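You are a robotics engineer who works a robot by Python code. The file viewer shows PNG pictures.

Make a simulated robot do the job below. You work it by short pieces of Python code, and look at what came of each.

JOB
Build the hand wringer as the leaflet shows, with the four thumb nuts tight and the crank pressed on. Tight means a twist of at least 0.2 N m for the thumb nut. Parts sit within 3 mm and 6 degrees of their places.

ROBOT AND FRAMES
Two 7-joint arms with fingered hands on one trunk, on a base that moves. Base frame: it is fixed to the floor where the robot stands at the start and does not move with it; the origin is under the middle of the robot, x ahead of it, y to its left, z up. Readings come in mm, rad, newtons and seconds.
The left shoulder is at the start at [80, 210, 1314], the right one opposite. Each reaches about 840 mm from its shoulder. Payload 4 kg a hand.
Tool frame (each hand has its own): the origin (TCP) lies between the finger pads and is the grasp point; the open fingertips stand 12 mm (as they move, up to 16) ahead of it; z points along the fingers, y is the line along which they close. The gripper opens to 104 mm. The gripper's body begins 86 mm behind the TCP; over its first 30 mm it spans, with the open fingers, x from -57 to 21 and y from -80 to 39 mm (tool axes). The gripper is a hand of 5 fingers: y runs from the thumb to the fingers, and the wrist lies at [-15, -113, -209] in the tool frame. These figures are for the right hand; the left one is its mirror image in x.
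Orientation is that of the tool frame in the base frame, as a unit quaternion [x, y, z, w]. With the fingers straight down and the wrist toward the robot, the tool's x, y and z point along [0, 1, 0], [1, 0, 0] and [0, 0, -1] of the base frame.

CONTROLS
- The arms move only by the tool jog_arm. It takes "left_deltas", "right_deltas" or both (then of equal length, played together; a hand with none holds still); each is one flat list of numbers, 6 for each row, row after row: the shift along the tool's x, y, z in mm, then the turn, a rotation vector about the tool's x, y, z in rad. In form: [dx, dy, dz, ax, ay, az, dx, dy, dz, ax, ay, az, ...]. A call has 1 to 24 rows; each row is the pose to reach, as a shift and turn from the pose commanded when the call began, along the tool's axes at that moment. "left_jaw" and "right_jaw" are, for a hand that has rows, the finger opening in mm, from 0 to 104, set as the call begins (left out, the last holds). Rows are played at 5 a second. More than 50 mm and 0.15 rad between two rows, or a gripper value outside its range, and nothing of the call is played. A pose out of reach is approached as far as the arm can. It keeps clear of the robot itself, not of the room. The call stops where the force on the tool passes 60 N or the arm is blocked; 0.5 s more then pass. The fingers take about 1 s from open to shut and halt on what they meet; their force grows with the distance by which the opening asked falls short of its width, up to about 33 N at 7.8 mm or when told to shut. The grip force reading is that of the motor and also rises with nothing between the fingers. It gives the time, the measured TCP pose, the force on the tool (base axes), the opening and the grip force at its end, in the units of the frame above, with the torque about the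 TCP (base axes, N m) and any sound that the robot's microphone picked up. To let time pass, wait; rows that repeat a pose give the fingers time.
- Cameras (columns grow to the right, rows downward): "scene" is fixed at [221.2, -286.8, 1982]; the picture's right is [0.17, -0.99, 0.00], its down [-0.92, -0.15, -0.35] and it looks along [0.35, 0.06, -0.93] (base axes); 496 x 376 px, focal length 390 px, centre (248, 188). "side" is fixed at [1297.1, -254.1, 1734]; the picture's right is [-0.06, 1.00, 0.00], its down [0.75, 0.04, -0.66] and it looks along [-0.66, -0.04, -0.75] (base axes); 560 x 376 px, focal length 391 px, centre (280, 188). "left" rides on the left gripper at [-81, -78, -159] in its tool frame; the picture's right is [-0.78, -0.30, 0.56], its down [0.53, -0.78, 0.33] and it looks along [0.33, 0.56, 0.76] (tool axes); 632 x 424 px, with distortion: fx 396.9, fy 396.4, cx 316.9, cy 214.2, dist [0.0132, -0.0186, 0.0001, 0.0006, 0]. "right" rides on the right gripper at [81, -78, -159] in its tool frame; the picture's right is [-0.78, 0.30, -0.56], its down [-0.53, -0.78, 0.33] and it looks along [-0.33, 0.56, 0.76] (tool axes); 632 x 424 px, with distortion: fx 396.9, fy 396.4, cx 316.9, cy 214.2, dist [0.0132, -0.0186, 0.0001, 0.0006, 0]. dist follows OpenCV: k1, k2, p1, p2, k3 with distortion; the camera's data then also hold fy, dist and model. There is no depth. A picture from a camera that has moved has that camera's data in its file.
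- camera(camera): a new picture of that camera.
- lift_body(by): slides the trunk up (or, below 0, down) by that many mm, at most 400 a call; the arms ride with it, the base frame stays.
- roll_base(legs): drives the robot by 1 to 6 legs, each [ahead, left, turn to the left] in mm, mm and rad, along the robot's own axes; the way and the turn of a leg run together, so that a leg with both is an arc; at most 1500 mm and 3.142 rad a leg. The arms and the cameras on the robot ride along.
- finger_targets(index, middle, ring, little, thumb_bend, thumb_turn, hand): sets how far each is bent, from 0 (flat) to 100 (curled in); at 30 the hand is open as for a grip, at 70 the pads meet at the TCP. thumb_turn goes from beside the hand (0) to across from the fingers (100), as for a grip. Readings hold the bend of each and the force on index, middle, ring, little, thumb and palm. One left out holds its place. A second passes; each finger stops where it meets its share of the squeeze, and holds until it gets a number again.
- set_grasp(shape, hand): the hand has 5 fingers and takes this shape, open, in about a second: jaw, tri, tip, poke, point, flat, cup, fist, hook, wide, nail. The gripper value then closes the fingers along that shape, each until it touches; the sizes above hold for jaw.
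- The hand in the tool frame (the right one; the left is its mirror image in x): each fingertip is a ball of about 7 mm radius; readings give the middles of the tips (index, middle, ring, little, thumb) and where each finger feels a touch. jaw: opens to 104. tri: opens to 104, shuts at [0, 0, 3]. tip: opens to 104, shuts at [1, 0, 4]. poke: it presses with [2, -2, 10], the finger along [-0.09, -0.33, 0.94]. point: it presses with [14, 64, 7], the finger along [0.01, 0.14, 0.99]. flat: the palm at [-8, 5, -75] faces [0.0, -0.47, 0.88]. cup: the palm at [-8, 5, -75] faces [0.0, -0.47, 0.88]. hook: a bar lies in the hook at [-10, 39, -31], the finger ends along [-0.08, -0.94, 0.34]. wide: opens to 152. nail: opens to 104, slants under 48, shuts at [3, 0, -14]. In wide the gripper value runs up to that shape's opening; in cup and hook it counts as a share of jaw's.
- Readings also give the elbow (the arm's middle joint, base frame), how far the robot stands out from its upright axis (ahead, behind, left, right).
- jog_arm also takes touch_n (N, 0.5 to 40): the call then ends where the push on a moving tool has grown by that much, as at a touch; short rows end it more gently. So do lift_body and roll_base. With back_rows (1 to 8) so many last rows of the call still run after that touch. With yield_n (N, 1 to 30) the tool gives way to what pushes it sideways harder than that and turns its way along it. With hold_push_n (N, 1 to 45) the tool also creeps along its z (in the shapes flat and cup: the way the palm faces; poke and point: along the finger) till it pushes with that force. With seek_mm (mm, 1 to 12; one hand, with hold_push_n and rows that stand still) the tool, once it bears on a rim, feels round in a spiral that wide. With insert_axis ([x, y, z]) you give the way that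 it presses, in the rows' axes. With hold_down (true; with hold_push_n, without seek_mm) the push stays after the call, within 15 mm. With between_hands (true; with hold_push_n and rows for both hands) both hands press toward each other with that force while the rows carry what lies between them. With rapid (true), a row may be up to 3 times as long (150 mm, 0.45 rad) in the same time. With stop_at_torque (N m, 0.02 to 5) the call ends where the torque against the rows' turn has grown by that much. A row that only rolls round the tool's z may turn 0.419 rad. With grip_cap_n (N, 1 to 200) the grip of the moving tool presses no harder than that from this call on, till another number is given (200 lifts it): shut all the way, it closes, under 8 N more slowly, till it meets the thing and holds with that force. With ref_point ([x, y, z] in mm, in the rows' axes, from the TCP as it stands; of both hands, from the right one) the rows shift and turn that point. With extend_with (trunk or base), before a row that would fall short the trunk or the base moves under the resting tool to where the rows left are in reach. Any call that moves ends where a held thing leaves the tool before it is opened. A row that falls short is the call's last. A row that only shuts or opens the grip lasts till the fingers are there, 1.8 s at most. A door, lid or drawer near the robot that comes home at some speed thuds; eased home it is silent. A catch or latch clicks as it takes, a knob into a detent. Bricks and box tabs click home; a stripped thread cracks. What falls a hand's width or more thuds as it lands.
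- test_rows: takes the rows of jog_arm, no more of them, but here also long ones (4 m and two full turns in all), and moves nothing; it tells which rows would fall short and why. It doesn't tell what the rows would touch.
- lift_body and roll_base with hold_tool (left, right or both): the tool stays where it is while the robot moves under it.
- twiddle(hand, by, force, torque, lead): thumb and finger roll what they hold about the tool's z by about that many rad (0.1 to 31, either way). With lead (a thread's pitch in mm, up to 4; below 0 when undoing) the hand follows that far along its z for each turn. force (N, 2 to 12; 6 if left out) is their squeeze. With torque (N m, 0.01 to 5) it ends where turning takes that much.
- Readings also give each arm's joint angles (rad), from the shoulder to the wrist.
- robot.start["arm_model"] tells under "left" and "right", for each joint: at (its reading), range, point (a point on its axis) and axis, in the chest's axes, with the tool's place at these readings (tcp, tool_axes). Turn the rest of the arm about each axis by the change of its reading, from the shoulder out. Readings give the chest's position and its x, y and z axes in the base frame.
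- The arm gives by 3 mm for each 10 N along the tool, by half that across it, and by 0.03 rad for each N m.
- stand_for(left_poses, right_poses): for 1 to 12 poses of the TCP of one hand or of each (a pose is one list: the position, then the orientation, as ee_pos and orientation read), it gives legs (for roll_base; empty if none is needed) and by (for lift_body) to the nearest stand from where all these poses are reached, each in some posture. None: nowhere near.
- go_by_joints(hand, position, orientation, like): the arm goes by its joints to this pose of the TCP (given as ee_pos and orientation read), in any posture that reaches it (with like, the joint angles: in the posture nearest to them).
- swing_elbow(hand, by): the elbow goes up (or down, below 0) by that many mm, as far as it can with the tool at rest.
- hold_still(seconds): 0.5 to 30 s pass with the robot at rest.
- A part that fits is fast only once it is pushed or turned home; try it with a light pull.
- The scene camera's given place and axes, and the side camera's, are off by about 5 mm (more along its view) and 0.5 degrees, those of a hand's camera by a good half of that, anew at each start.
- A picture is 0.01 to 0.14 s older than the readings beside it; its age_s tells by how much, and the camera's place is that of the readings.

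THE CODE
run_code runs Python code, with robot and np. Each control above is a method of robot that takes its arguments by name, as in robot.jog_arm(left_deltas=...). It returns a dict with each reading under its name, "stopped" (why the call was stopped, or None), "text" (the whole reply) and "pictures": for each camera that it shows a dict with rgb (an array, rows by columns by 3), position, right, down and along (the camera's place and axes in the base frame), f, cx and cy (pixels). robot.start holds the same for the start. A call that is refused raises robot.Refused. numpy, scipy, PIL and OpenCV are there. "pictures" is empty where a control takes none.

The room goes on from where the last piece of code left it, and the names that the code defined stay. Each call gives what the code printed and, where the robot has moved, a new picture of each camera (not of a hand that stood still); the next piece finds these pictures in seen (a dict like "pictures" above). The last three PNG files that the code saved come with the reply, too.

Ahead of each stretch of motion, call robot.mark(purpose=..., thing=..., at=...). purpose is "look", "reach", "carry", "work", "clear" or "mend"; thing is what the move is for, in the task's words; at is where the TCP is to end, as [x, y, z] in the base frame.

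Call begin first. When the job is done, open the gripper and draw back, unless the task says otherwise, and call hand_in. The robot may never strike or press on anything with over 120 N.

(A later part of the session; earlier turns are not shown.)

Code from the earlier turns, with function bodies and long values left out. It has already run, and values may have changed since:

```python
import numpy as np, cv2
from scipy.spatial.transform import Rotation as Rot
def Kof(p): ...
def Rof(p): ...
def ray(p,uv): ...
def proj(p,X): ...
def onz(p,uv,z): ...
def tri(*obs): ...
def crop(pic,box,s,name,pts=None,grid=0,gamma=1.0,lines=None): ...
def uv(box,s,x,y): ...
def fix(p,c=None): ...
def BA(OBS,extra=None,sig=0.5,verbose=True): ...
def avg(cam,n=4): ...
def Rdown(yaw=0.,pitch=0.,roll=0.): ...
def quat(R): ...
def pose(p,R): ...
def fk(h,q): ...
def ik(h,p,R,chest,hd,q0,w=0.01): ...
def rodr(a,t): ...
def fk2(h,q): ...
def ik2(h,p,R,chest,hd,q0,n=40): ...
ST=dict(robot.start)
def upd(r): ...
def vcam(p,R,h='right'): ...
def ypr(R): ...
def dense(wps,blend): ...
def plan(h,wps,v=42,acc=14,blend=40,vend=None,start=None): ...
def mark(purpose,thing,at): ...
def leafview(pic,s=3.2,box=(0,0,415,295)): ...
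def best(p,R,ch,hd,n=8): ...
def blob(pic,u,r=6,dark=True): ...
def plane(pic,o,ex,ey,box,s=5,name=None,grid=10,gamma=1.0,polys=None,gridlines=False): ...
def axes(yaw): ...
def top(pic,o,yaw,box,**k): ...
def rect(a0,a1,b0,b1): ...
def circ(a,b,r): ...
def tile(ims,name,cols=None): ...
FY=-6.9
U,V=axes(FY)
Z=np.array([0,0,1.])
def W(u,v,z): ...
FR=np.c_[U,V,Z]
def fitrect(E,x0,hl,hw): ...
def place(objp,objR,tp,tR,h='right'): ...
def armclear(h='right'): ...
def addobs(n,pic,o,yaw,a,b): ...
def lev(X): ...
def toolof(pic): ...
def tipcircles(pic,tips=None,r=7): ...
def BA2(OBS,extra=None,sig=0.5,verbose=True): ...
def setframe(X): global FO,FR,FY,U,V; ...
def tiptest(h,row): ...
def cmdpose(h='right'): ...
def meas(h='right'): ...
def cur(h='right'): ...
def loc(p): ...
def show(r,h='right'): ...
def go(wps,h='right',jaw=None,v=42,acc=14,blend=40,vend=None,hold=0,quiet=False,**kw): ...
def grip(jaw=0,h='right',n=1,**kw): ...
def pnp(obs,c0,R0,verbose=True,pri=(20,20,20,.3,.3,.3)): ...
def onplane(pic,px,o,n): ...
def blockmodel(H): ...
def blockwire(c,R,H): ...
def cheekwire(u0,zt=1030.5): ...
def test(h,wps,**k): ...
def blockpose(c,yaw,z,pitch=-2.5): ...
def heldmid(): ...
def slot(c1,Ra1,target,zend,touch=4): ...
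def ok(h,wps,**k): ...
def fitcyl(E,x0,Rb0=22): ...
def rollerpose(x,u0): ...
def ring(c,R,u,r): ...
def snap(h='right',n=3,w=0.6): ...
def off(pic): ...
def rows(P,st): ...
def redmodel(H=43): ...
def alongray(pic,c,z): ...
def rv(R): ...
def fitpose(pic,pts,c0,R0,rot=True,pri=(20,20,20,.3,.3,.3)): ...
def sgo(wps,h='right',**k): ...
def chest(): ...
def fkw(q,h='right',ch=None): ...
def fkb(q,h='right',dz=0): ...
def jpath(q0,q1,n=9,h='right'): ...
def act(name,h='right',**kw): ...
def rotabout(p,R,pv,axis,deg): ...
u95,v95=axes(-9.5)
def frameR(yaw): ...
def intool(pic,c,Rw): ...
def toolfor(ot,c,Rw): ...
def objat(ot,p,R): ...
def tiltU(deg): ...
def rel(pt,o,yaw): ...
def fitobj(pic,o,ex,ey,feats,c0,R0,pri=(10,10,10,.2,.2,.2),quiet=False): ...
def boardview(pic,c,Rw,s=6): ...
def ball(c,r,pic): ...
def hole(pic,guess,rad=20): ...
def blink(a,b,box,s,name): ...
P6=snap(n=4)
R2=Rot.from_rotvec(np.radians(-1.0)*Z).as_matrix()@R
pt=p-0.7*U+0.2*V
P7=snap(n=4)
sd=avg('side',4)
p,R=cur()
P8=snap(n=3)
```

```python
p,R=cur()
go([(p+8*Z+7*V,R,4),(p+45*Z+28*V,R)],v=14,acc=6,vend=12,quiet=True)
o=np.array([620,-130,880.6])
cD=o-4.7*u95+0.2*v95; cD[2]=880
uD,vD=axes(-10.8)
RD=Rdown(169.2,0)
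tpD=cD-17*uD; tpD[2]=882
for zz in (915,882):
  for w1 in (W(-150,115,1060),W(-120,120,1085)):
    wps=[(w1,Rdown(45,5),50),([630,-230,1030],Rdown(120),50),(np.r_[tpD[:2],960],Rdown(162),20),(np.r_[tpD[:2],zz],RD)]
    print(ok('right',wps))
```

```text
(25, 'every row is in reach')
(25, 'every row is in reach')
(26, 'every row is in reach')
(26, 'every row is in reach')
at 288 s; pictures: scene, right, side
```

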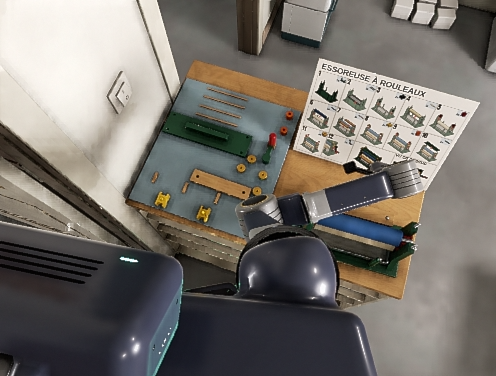

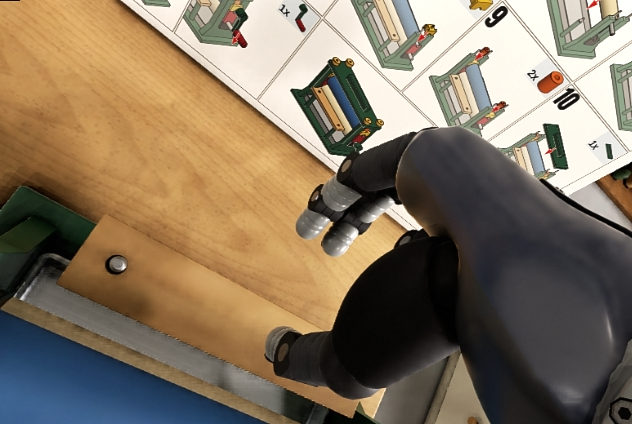

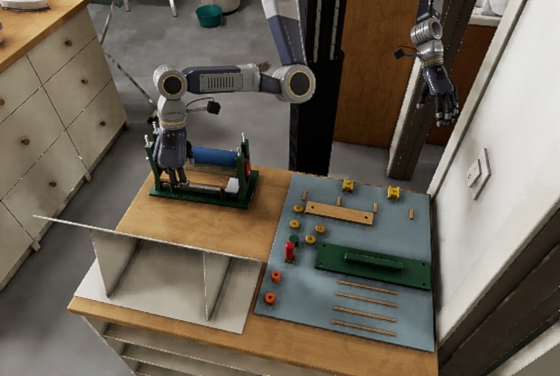

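```python
mark('reach','board',list(tpD))
wps=[(W(-150,115,1060),Rdown(45,5),50),([630,-230,1030],Rdown(120),50),(np.r_[tpD[:2],960],Rdown(162),20),(np.r_[tpD[:2],905],RD)]
go(wps,jaw=47)
print(ST['right_joint angles'])
pic=snap(n=4)
tile([top(pic,cD,-10.8,(-110,130,-70,50),s=7,grid=10,polys=[rect(-92.8,92.8,-20,20),circ(-75,0,4.9),circ(75,0,4.9)])],'a.png')
print(rel(fix(pic)['position'],cD,-10.8),rel(toolof(pic)[0],cD,-10.8),toolof(pic)[0][2])
```

```text
t 294.1 | cmd [ 624.16 -108.7   905.  ] loc [-421.     52.92  905.  ] ypr [169.2   0.    0. ] read-cmd [-0.76  0.1   1.6 ] [-0.23  0.1   0.09] 
    F [0.8, -0.1, -0.1] T [-0.02, 0.01, -0.01] w 46.9 ff [0.0, 0.0, 0.0, 0.1, 0.0, 0.2] elbow [492.3, -266.7, 1210.5]
[0.033, 0.822, -0.506, 0.407, 0.801, -1.7, -2.48]
    pic-cmd [-2.69  0.24  1.27] [-0.18  0.31  0.19]
(np.float64(60.99060908118857), np.float64(79.24004803138344)) (np.float64(-16.83951466974955), np.float64(-1.611599654226723)) 905.7620476397506
at 294 s; pictures: scene, right, side, a.png
```

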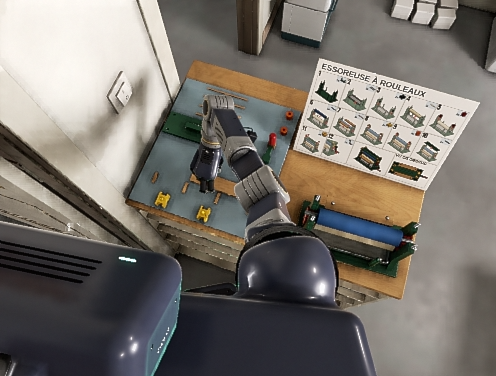

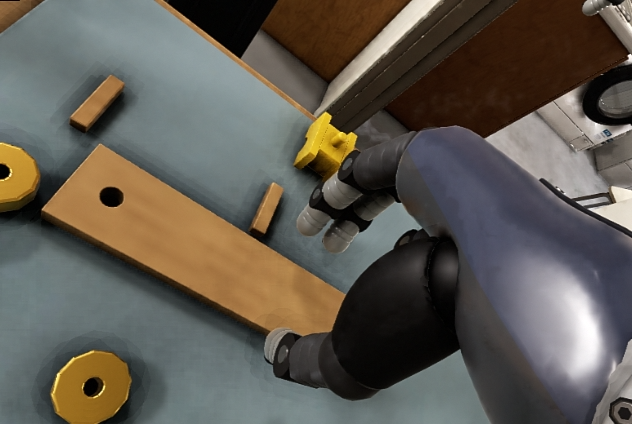

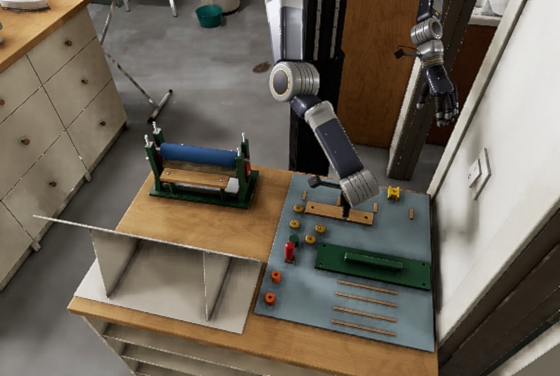

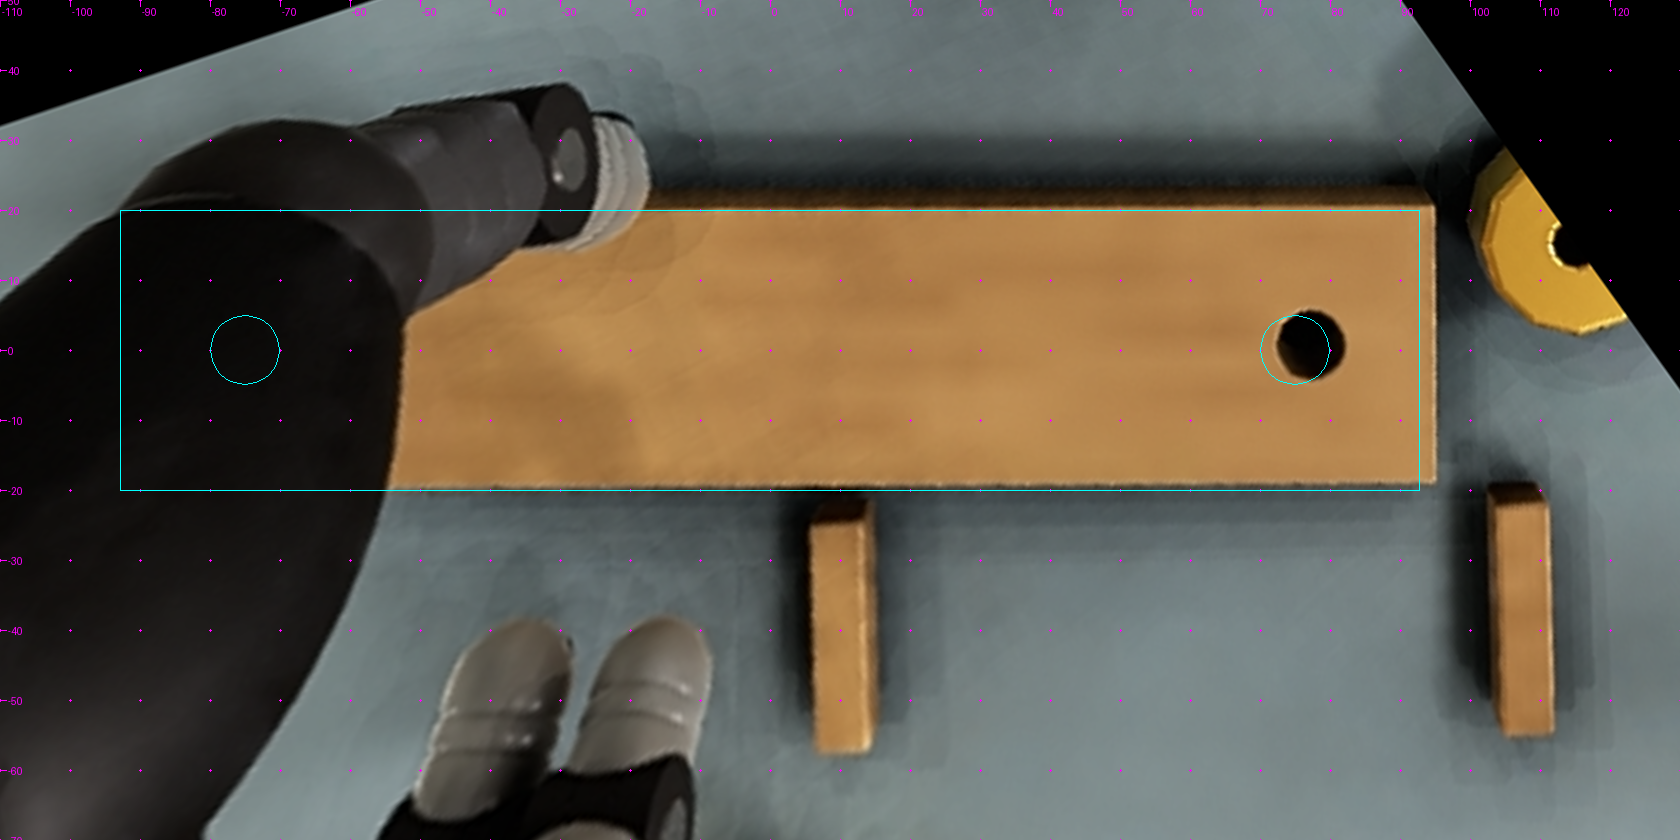

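```python
p,R=cur()
tp=p+4.3*uD+2.2*vD
go([(np.r_[tp[:2],887],R)],v=10,acc=5,vend=3,quiet=True)
r=go([(np.r_[tp[:2],876],R)],v=4,acc=3,touch_n=4)
r=grip(20,n=2,grip_cap_n=8,hold_push_n=4)
print(ST['right_touch'])
PG=snap(n=3)
p,R=cur()
pt=p+56.3*uD-42.1*vD
mark('mend','board',list(pt+6*Z))
r=go([(p+15*Z,R,5),(p+15*Z+6*uD-30*vD,R,15),(pt+14*Z,R)],v=11,acc=3)
P1=snap(n=3)
blink(PG,P1,(30,100,460,420),3,'b.png')
tile([top(P1,cD+56.3*uD-42.1*vD+12*Z,-10.8,(-110,130,-50,50),s=7,grid=10,polys=[rect(-92.8,92.8,-20,20),circ(-75,0,4.9),circ(75,0,4.9)])],'a.png')
```

```text
t 296.6 | cmd [ 625.68 -113.16  880.  ] loc [-416.74   54.94  880.  ] ypr [169.2   0.    0. ] read-cmd [-0.28  0.86 -0.3 ] [-0.15  0.18  0.08] 
    F [0.0, -0.1, 0.6] T [0.05, 0.0, -0.02] w 47.3 ff [0.0, 0.0, 0.0, 0.0, 0.0, 0.0] elbow [502.0, -248.5, 1220.6]
   > stopped in row 4 (right hand): the force on the tool changed by as much as was asked; the commanded pose now lies on the row's line, as far along as the tool got
t 298.5 | cmd [ 625.69 -113.67  878.88] loc [-416.23   55.02  878.88] ypr [169.2  -0.1  -0.1] read-cmd [-0.69  1.17  0.62] [-0.24 -0.04  0.09] 
    F [0.4, -0.6, 5.3] T [-0.04, -0.1, -0.02] w 35.0 ff [3.6, 5.0, 0.1, 0.1, 11.1, 0.0] elbow [502.9, -248.0, 1223.6]
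    tips [[9.0, 24.5, 4.1], [-8.8, 24.3, 4.8], [-25.5, -6.0, -64.0], [-35.8, -6.8, -69.7], [-0.3, -26.3, 3.1]] [56.0, 57.0, 100.0, 100.0, 56.0, 100.0]
[[9.1, 19.1, 3.9], [-10.6, 19.9, 5.3], None, None, [0.7, -23.6, 6.2]]
    pic-cmd [-1.92  0.89  1.46] [-0.26  0.04  0.14]
t 301.2 | cmd [ 573.78 -161.09  892.88] loc [-363.12    8.96  892.88] ypr [169.2  -0.1  -0.1] read-cmd [-0.08  0.99  1.73] [-0.16  0.03  0.09] 
    F [-0.2, 0.3, -1.1] T [0.02, 0.01, 0.0] w 34.5 ff [3.7, 3.5, 0.1, 0.0, 7.2, 0.0] elbow [431.5, -319.0, 1157.0]
    pic-cmd [-2.21  0.28  1.  ] [-0.28  0.2   0.11]
at 301 s; pictures: scene, right, side, b.png, a.png
```

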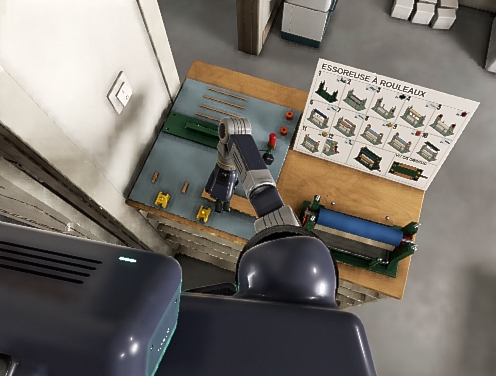

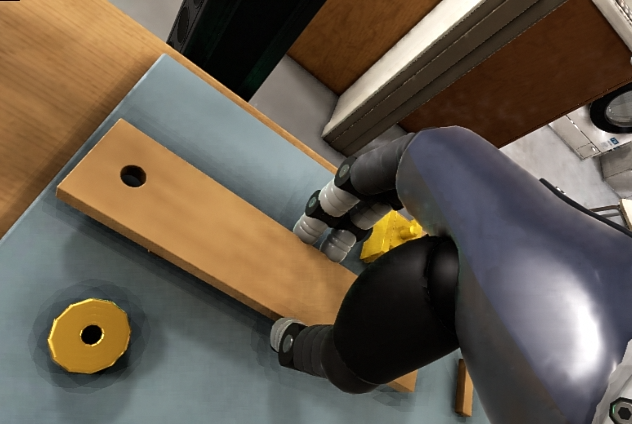

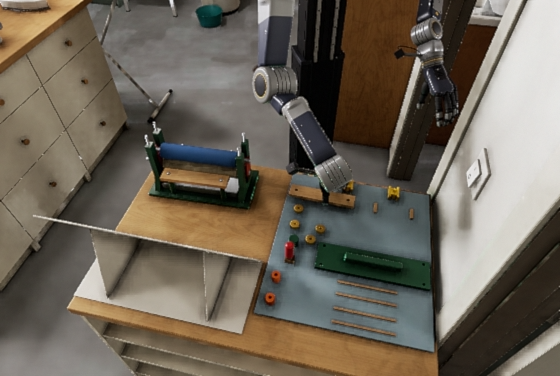

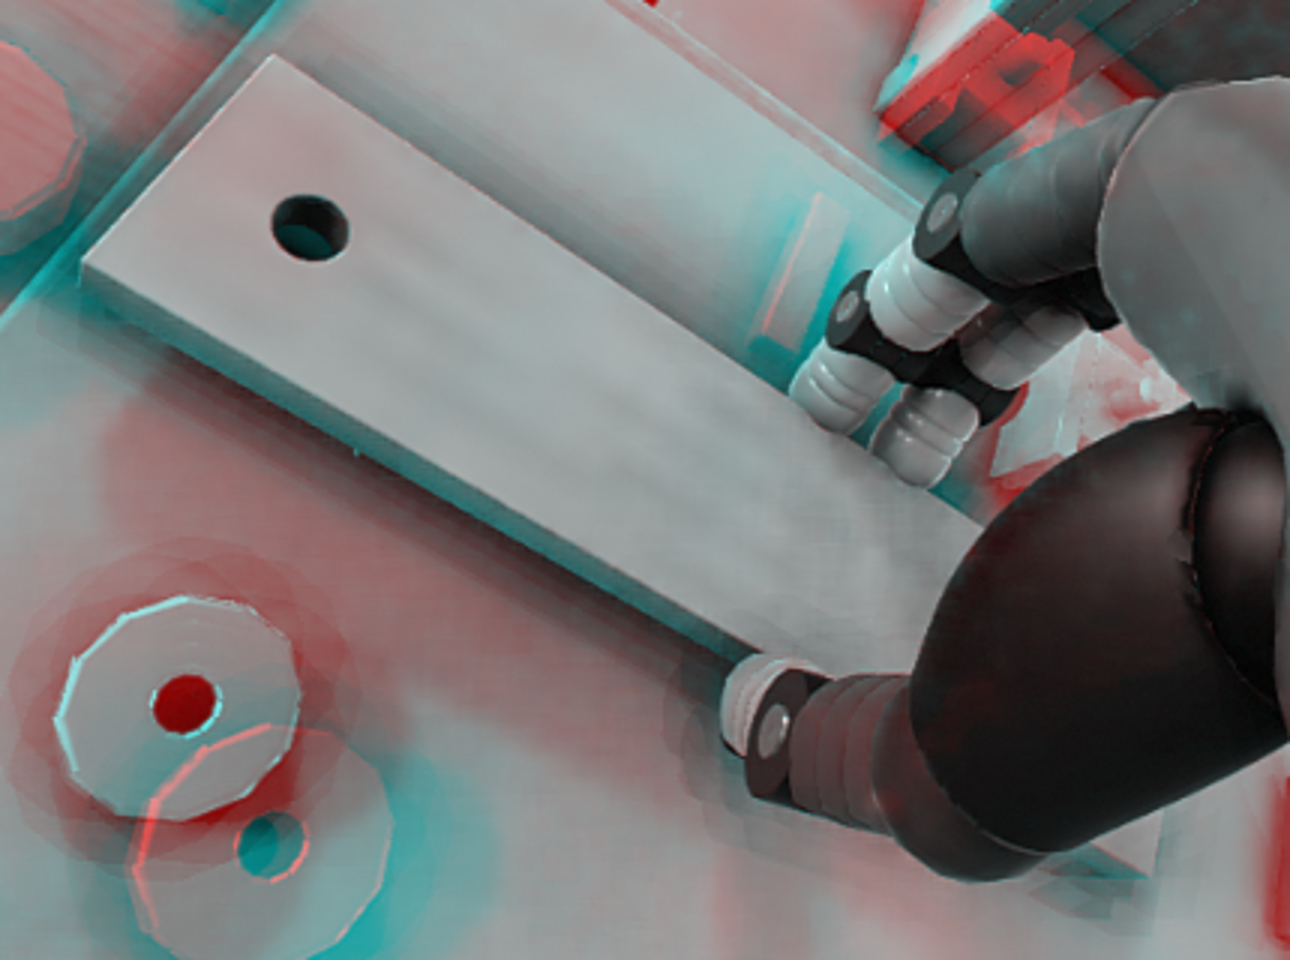

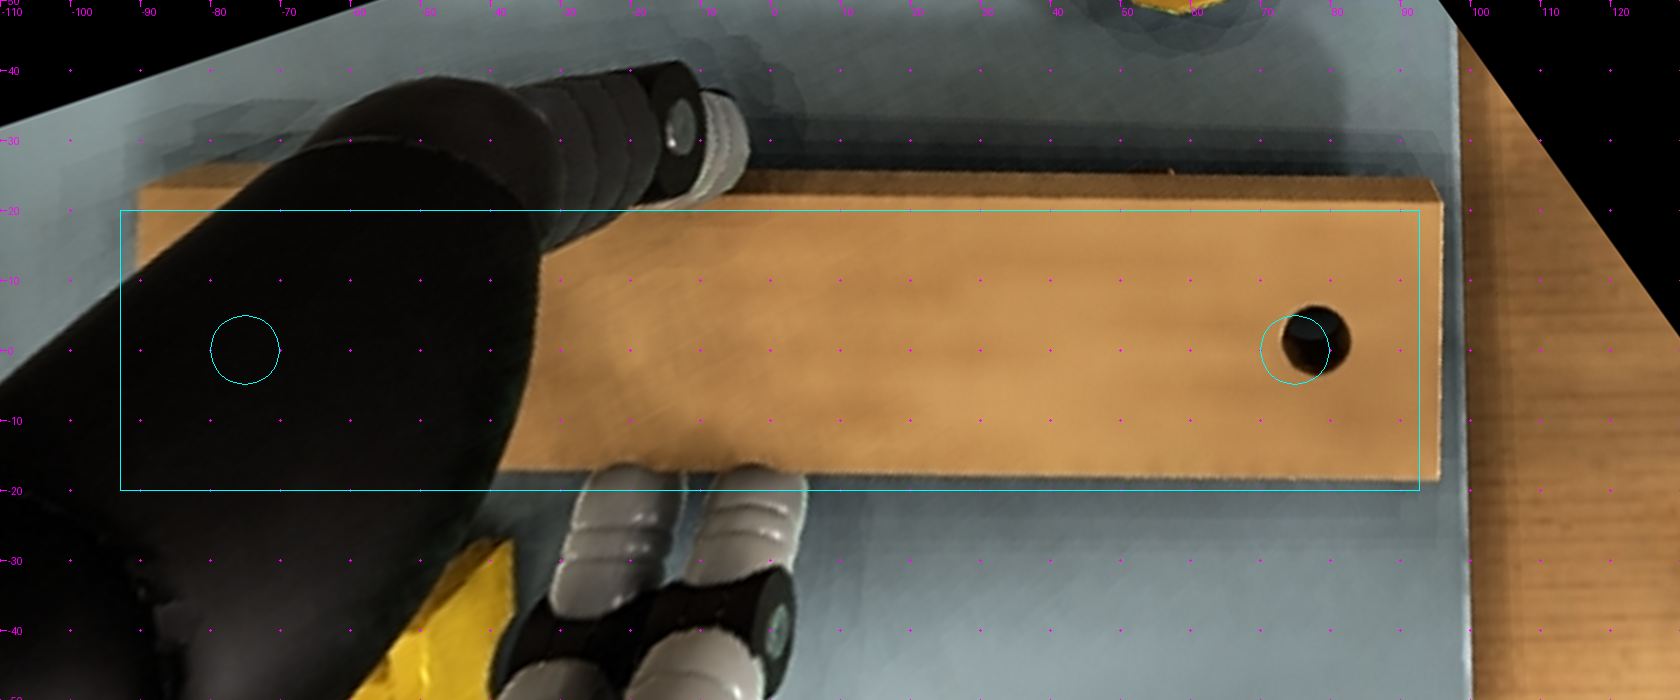

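```python
p,R=cur()
r=go([(p-11*Z,R)],v=4,acc=3,touch_n=2.5)
p,R=cur(); print(p[2])
R2=Rdown(168.6,0)
tp=np.r_[(p+15.0*uD)[:2],881.3]
mark('reach','board',list(tp))
r=go([(p+0.01*uD,R,0.01),(p+3*uD,R,1),(np.r_[tp[:2],p[2]-1],R2,2),(tp,R2)],jaw=48,v=5,acc=1.5,touch_n=3)
r=grip(20,n=1,grip_cap_n=8)
print(ST['right_touch'])
PG=snap(n=3)
cS=cD+56.3*uD-42.1*vD+7*Z
tile([top(PG,cS,-10.8,(-110,130,-50,50),s=7,grid=10,polys=[rect(-92.8,92.8,-20,20),circ(-75,0,4.9),circ(75,0,4.9)])],'a.png')
```

```text
t 302.6 | cmd [ 573.86 -161.11  886.94] loc [-363.11    9.04  886.94] ypr [169.2  -0.   -0.1] read-cmd [-0.76  0.21 -0.04] [-0.22  0.19  0.08] 
    F [0.0, 1.0, -0.2] T [0.01, -0.04, -0.01] w 34.7 ff [3.3, 4.1, 0.0, 0.0, 7.6, 0.1] elbow [434.1, -315.5, 1159.6]
   > stopped in row 4 (right hand): the force on the tool changed by as much as was asked; the commanded pose now lies on the row's line, as far along as the tool got
886.9375
t 304.3 | cmd [ 571.05 -175.85  881.3 ] loc [-348.15    7.95  881.3 ] ypr [168.6   0.    0. ] read-cmd [-0.35  1.55  0.  ] [-0.04  0.41  0.12] 
    F [0.6, 0.3, 0.5] T [-0.02, 0.05, 0.0] w 47.1 ff [0.1, 0.0, 0.1, 0.1, 0.0, 0.1] elbow [426.0, -323.5, 1152.2]
t 305.4 | cmd [ 571.05 -175.85  881.3 ] loc [-348.15    7.95  881.3 ] ypr [168.6   0.    0. ] read-cmd [ 0.05 -0.15  0.3 ] [-0.06  0.25  0.12] 
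    F [0.0, 0.4, 0.1] T [0.0, 0.03, -0.02] w 36.3 ff [3.7, 3.9, 0.0, 0.0, 7.5, 0.0] elbow [426.0, -323.5, 1152.2]
    tips [[8.3, 24.7, 3.5], [-8.4, 24.5, 4.0], [-24.8, -7.0, -59.5], [-35.6, -7.9, -64.6], [0.3, -25.7, 3.3]] [56.0, 56.0, 98.0, 99.0, 56.0, 100.0]
[[7.7, 20.6, 4.7], [-7.5, 19.8, 2.3], None, None, [-0.3, -20.3, 3.4]]
    pic-cmd [-2.54 -0.53  0.58] [-0.24  0.24  0.3 ]
at 305 s; pictures: scene, right, side, a.png
```

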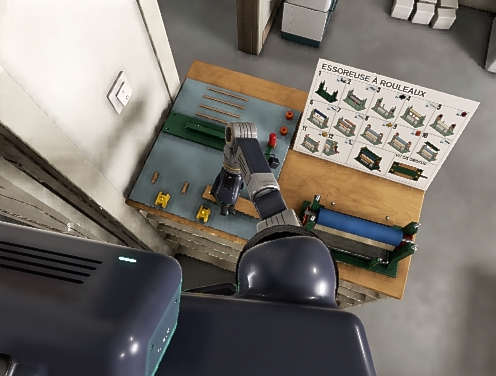

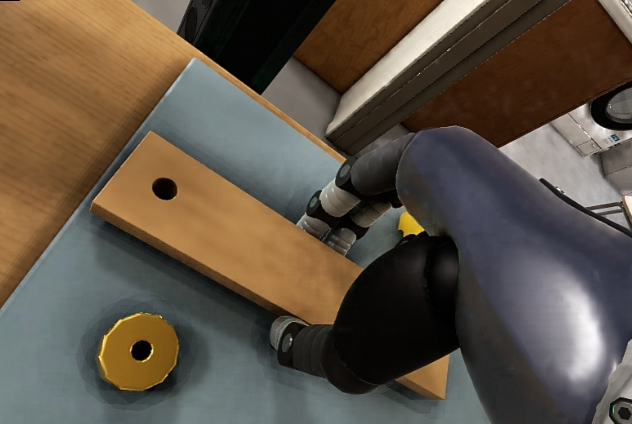

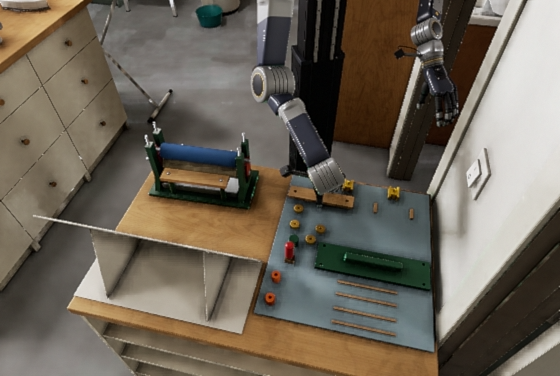

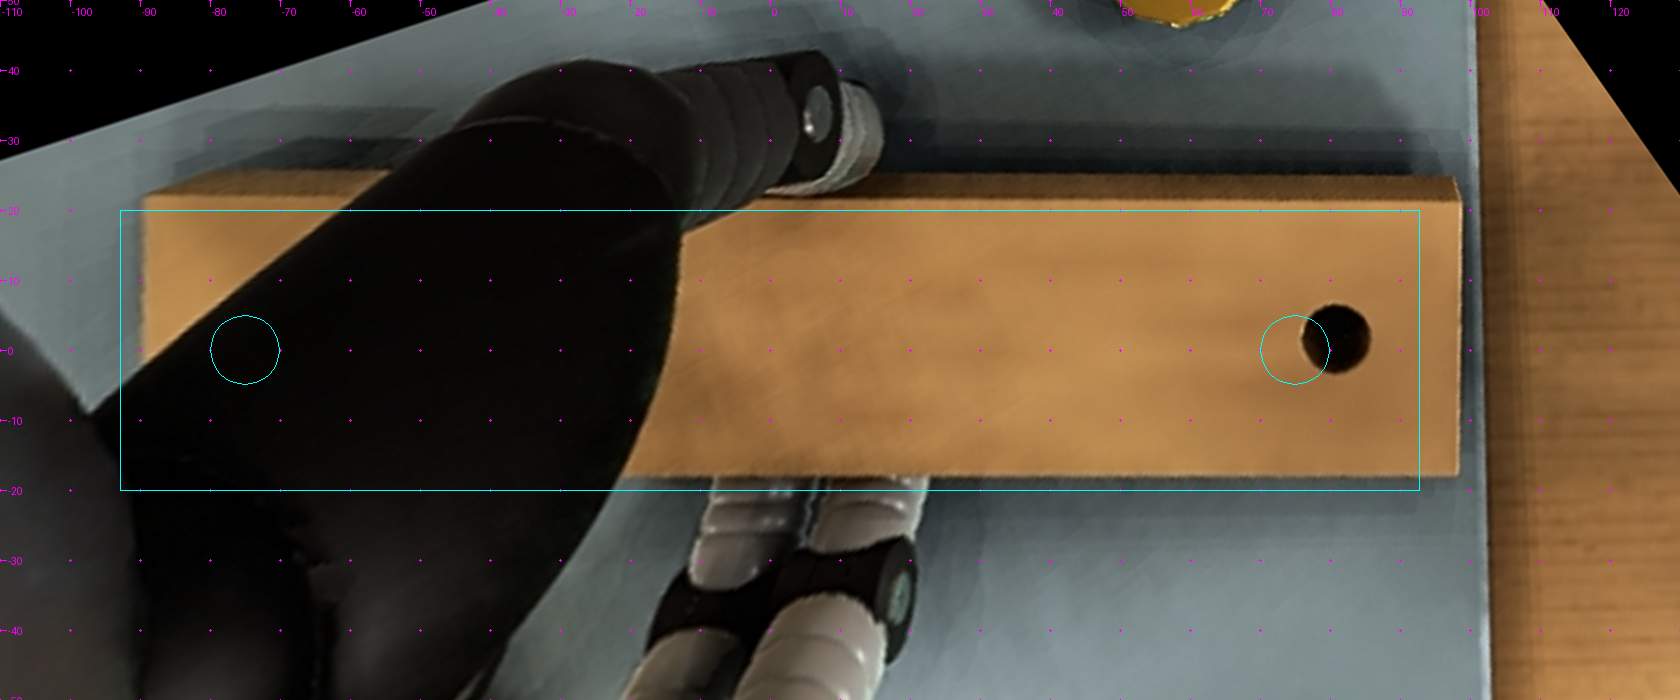

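```python
p,R=cur()
RN=Rdown(FY+180-0.4,16)
mark('carry','board',list(W(0,-62,968)))
r=go([(p+12*Z,R,6),(p+28*Z+10*U-8*V,RN)],v=9,acc=3)
P4=snap(n=4)
print(ST['right_touch'],ST['right_fingertips'],ST['right_joint angles'])
blink(PG,P4,(80,120,460,420),3,'b.png')
p,R=toolof(P4)
cg=p+R@np.array([0,0,5.0]); Rg=R@np.array([[-1,0,0],[0,1,0],[0,0,-1.]])
tile([plane(P4,cg+10*Rg[:,2],Rg[:,0],Rg[:,1],(-105,105,-40,35),s=9,grid=5,gamma=0.7,polys=[rect(-92.8,92.8,-20,20),circ(-75,0,4.9)])],'a.png')
```

```text
t 308.5 | cmd [ 561.95 -184.85  909.3 ] loc [-338.15   -0.05  909.3 ] ypr [172.9  16.    0. ] read-cmd [-0.85  0.15 -0.9 ] [-0.01  0.28 -0.32] 
    F [-0.1, 1.0, -1.5] T [-0.01, 0.01, -0.01] w 35.5 ff [3.6, 3.9, 0.0, 0.0, 7.3, 0.0] elbow [363.0, -336.4, 1131.4]
    pic-cmd [-2.18  1.01  0.84] [-0.23  0.38 -0.29]
[[9.5, 20.3, 4.1], [-8.4, 20.4, 4.4], None, None, [0.4, -20.2, 3.4]] [[9.8, 24.2, 4.1], [-9.5, 24.4, 4.1], [-24.6, -5.1, -64.8], [-37.0, -5.2, -70.6], [0.3, -25.7, 3.3]] [0.407, 0.281, -0.632, 1.302, 0.401, -1.82, -2.436]
at 308 s; pictures: scene, right, side, b.png, a.png
```

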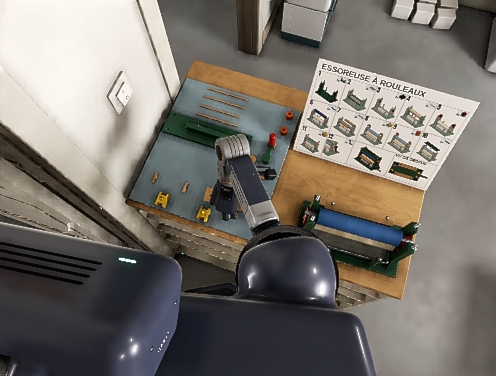

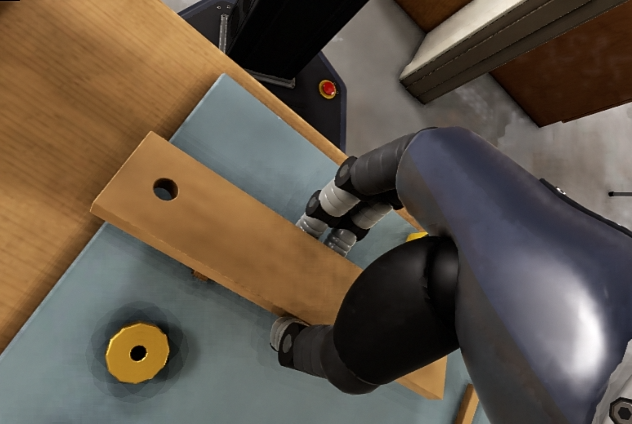

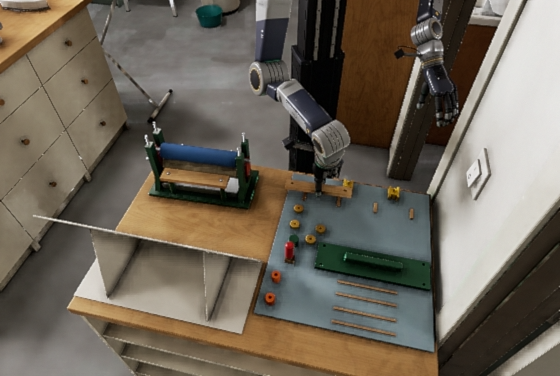

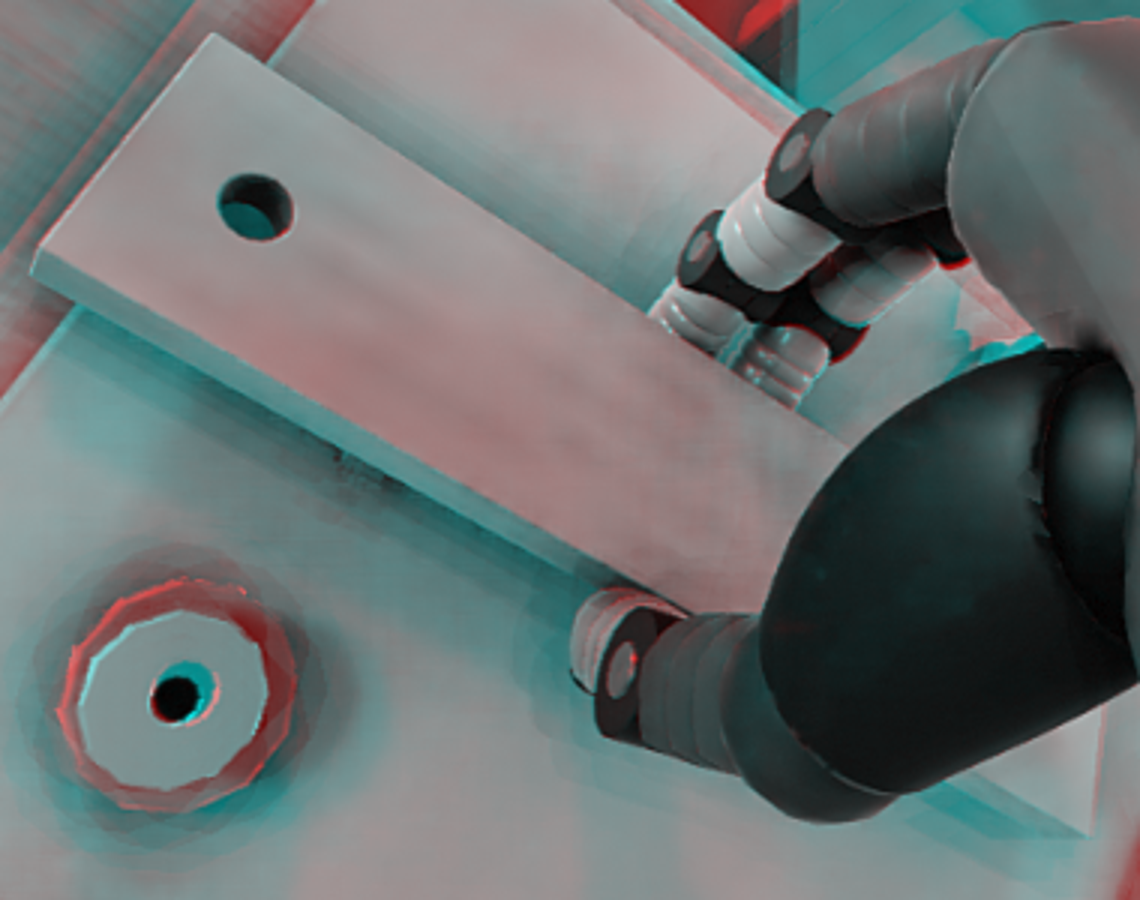

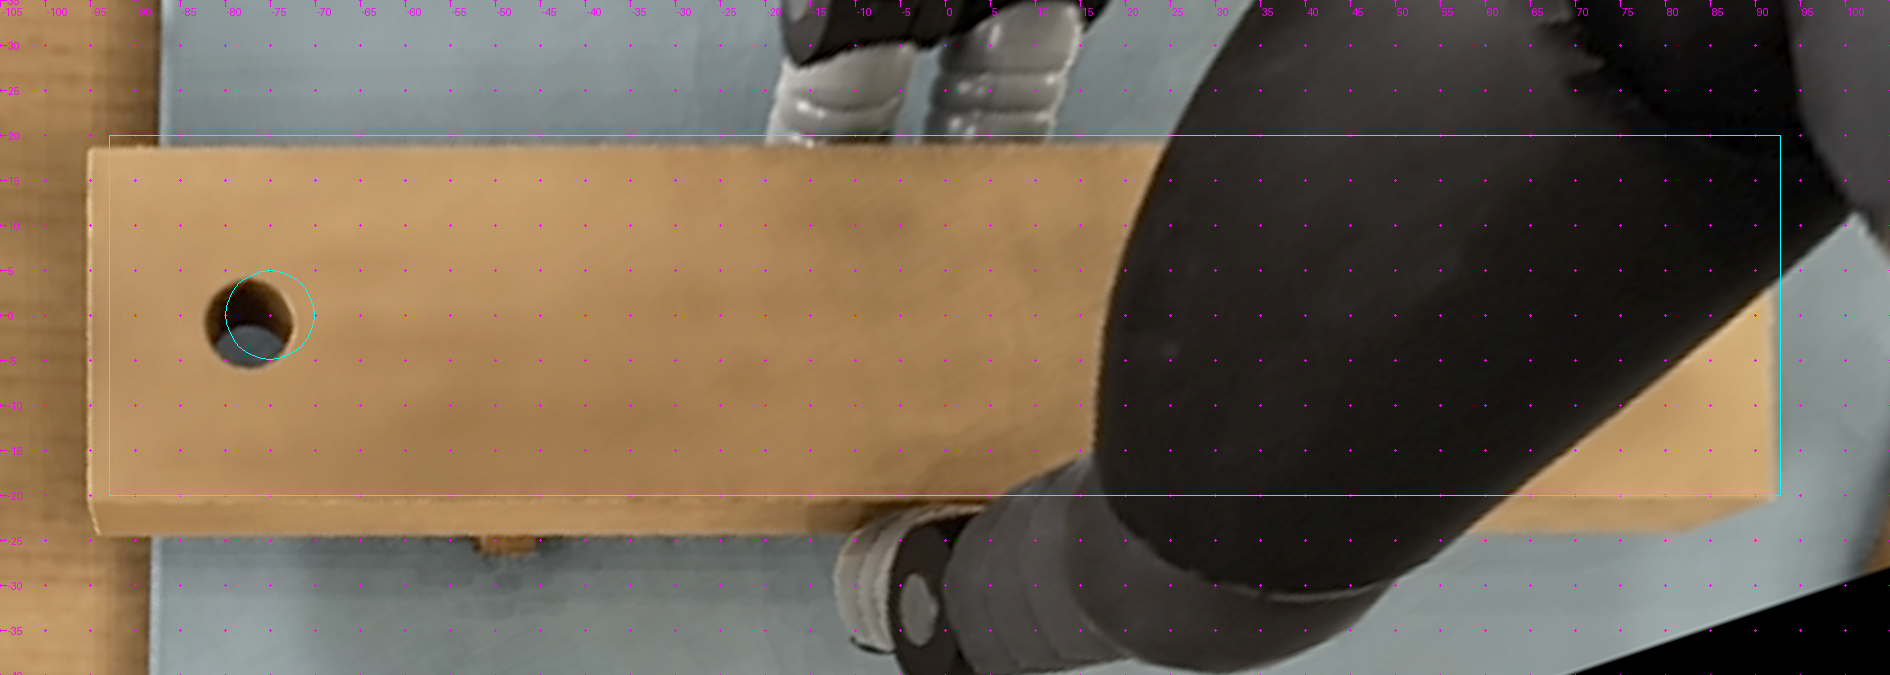

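```python
fe=[(-77.2,-0.9,-75,0,10),(-95.0,18.6,-92.8,20,10),(-95.2,-20.7,-92.8,-20,10),(-30,18.9,None,20,10),(22,19.0,None,20,10),(-20,-20.7,None,-20,10),(92.2,-20.4,92.8,-20,10),(-20,-24.4,None,-20,0),(82.3,-24.0,92.8,-20,0),(-94.2,-24.3,-92.8,-20,0),(91.8,0,92.8,None,10)]
cb,Rb=fitobj(P4,cg+10*Rg[:,2],Rg[:,0],Rg[:,1],fe,cg,Rg,pri=(3,3,2,.06,.03,.05))
OT=intool(P4,cb,Rb); F180=FR@np.diag([-1,-1,1.])
print(OT[0],loc(cb),np.degrees(Rot.from_matrix(F180.T@Rb).as_rotvec()))
p,R=cur()
pa=W(0,-57.7,966.5)-R@OT[0]; print(loc(pa))
z=pa[2]
wA=[(W(-270,-45,935),R,30),(W(-215,-80,z),R)]
wB=[(W(-170,-87,z+2),R,20),(W(loc(pa)[0],-87,z+1),R)]
print(ok('right',wA+wB,v=22,acc=7))
print(ok('right',wA+wB+[(pa-10*Z,R)],v=22,acc=7))
```

```text
res [ 0.2 -0.  -0.1  0.  -0.  -0.1 -0.  -0.2 -0.2 -0.2 -0.1  0.   0.4  0.3 -0.2  0.2 -0.1]
[ 2.26 -0.97  4.85] [-336.31    0.81  905.41] [-17.26  -0.56  -0.62]
[ -2.28 -59.95 970.89]
(20, 'every row is in reach')
(21, 'every row is in reach')
at 308 s; pictures: scene, side
```

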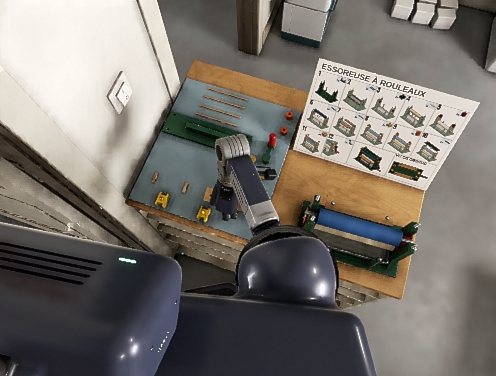

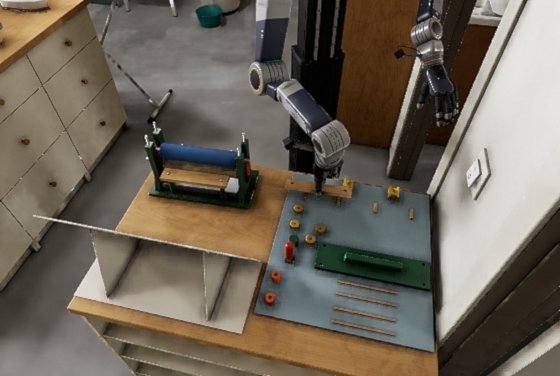

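```python
R1=Rot.from_rotvec(np.radians(0.6)*Z).as_matrix()@R
wA=[(W(-270,-45,935),R1,30),(W(-222,-78,z-6),R1)]
r=go(wA,v=20,acc=6)
P5=snap(n=3)
print(ST['right_touch'],ST['right_fingertips'],ST['right_joint angles'])
blink(P4,P5,(80,120,460,420),3,'b.png')
```

```text
t 313.0 | cmd [ 471.06 -291.18  964.89] loc [-222.    -78.    964.89] ypr [173.5  16.    0. ] read-cmd [-0.16 -0.12 -1.09] [0.   0.29 0.15] 
    F [-0.2, -0.6, -0.5] T [-0.02, -0.01, -0.01] w 35.5 ff [3.6, 3.6, 0.0, 0.0, 7.1, 0.0] elbow [385.4, -542.2, 1246.0]
    pic-cmd [-1.18 -0.33 -0.1 ] [-0.13  0.34  0.12]
[[7.8, 18.7, 4.3], [-9.5, 18.7, 4.0], None, None, [0.5, -21.1, 3.5]] [[7.7, 23.6, 3.6], [-8.2, 23.5, 4.1], [-25.3, -4.1, -65.3], [-37.0, -5.2, -70.6], [0.3, -25.7, 3.3]] [1.459, 0.895, -2.117, 1.859, 1.089, -1.518, -2.035]
at 313 s; pictures: scene, right, side, b.png
```

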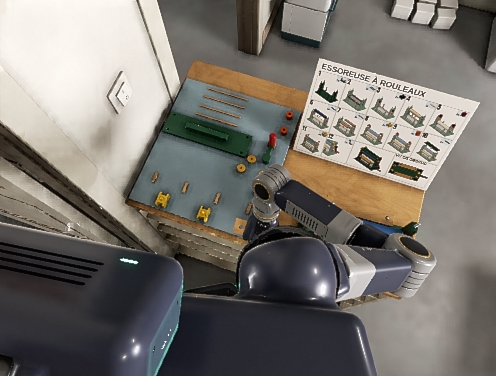

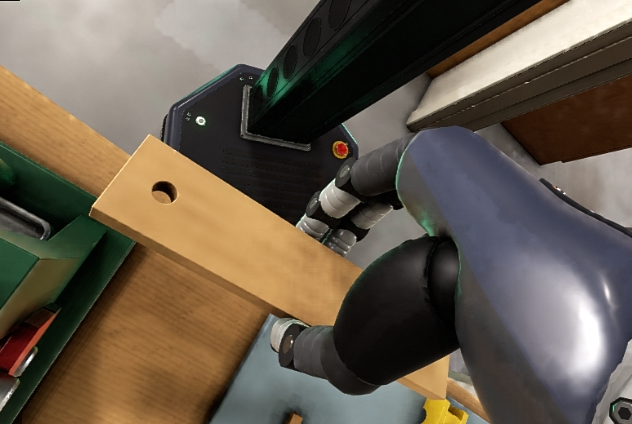

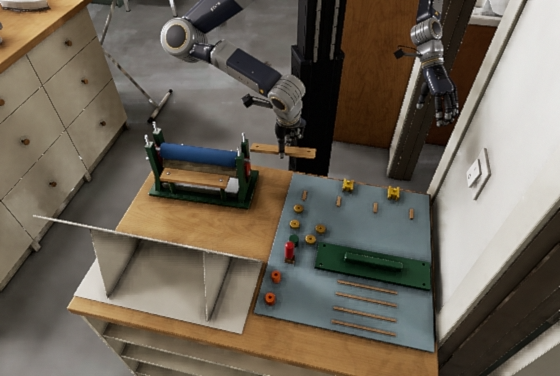

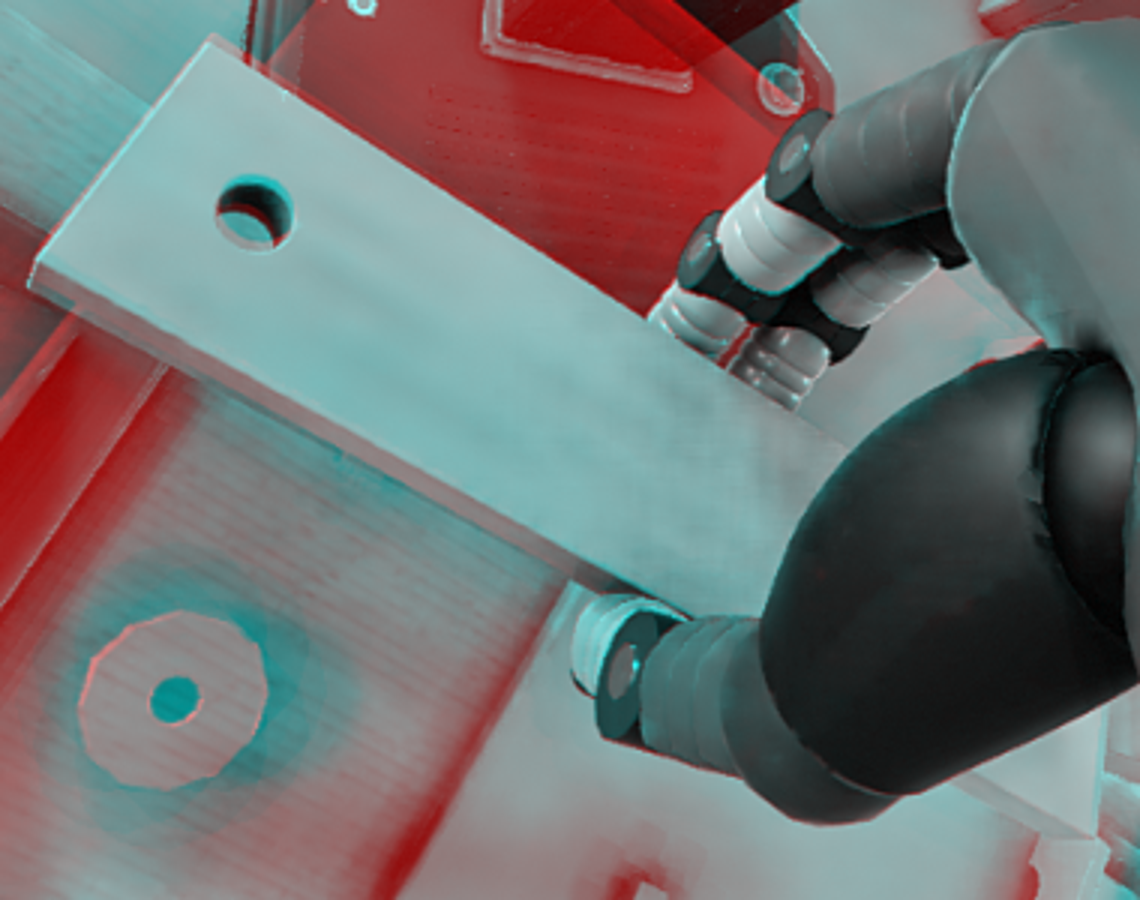

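```python
wB=[(W(-180,-87,z+2),R1,20),(W(loc(pa)[0],-87,z+1),R1)]
r=sgo(wB,v=22,acc=7)
P6=snap(n=4)
print(ST['right_touch'],ST['right_fingertips'],ST['right_joint angles'])
blink(P5,P6,(80,120,460,420),3,'b.png')
tile([top(P6,W(0,0,960.4),FY+180,(-110,110,10,115),s=8,grid=5,gamma=0.7,polys=[circ(a,57.7,4) for a in(-75,75)])],'a.png')
print(loc(fix(P6)['position']))
```

```text
t 316.0 | cmd [ 436.65 -508.38  971.89] loc [ -2.28 -87.   971.89] ypr [173.5  16.    0. ] read-cmd [-0.05  0.08 -1.49] [ 0.02  0.29 -0.01] 
    F [0.2, 0.3, -0.6] T [-0.03, 0.0, -0.01] w 35.5 ff [3.6, 3.6, 0.0, 0.1, 7.0, 0.0] elbow [304.4, -621.1, 1404.0]
    pic-cmd [-2.69 -0.08  0.47] [0.03 0.44 0.19]
[[7.4, 19.6, 4.4], [-9.2, 18.9, 4.1], None, None, [0.3, -20.9, 2.7]] [[7.7, 23.6, 3.6], [-8.2, 23.5, 4.1], [-25.3, -4.1, -65.3], [-37.0, -5.2, -70.6], [0.3, -25.7, 3.3]] [1.843, 1.45, -2.398, 1.78, 1.421, -1.129, -2.669]
[  76.04  -53.49 1144.87]
at 316 s; pictures: scene, right, side, b.png, a.png
```

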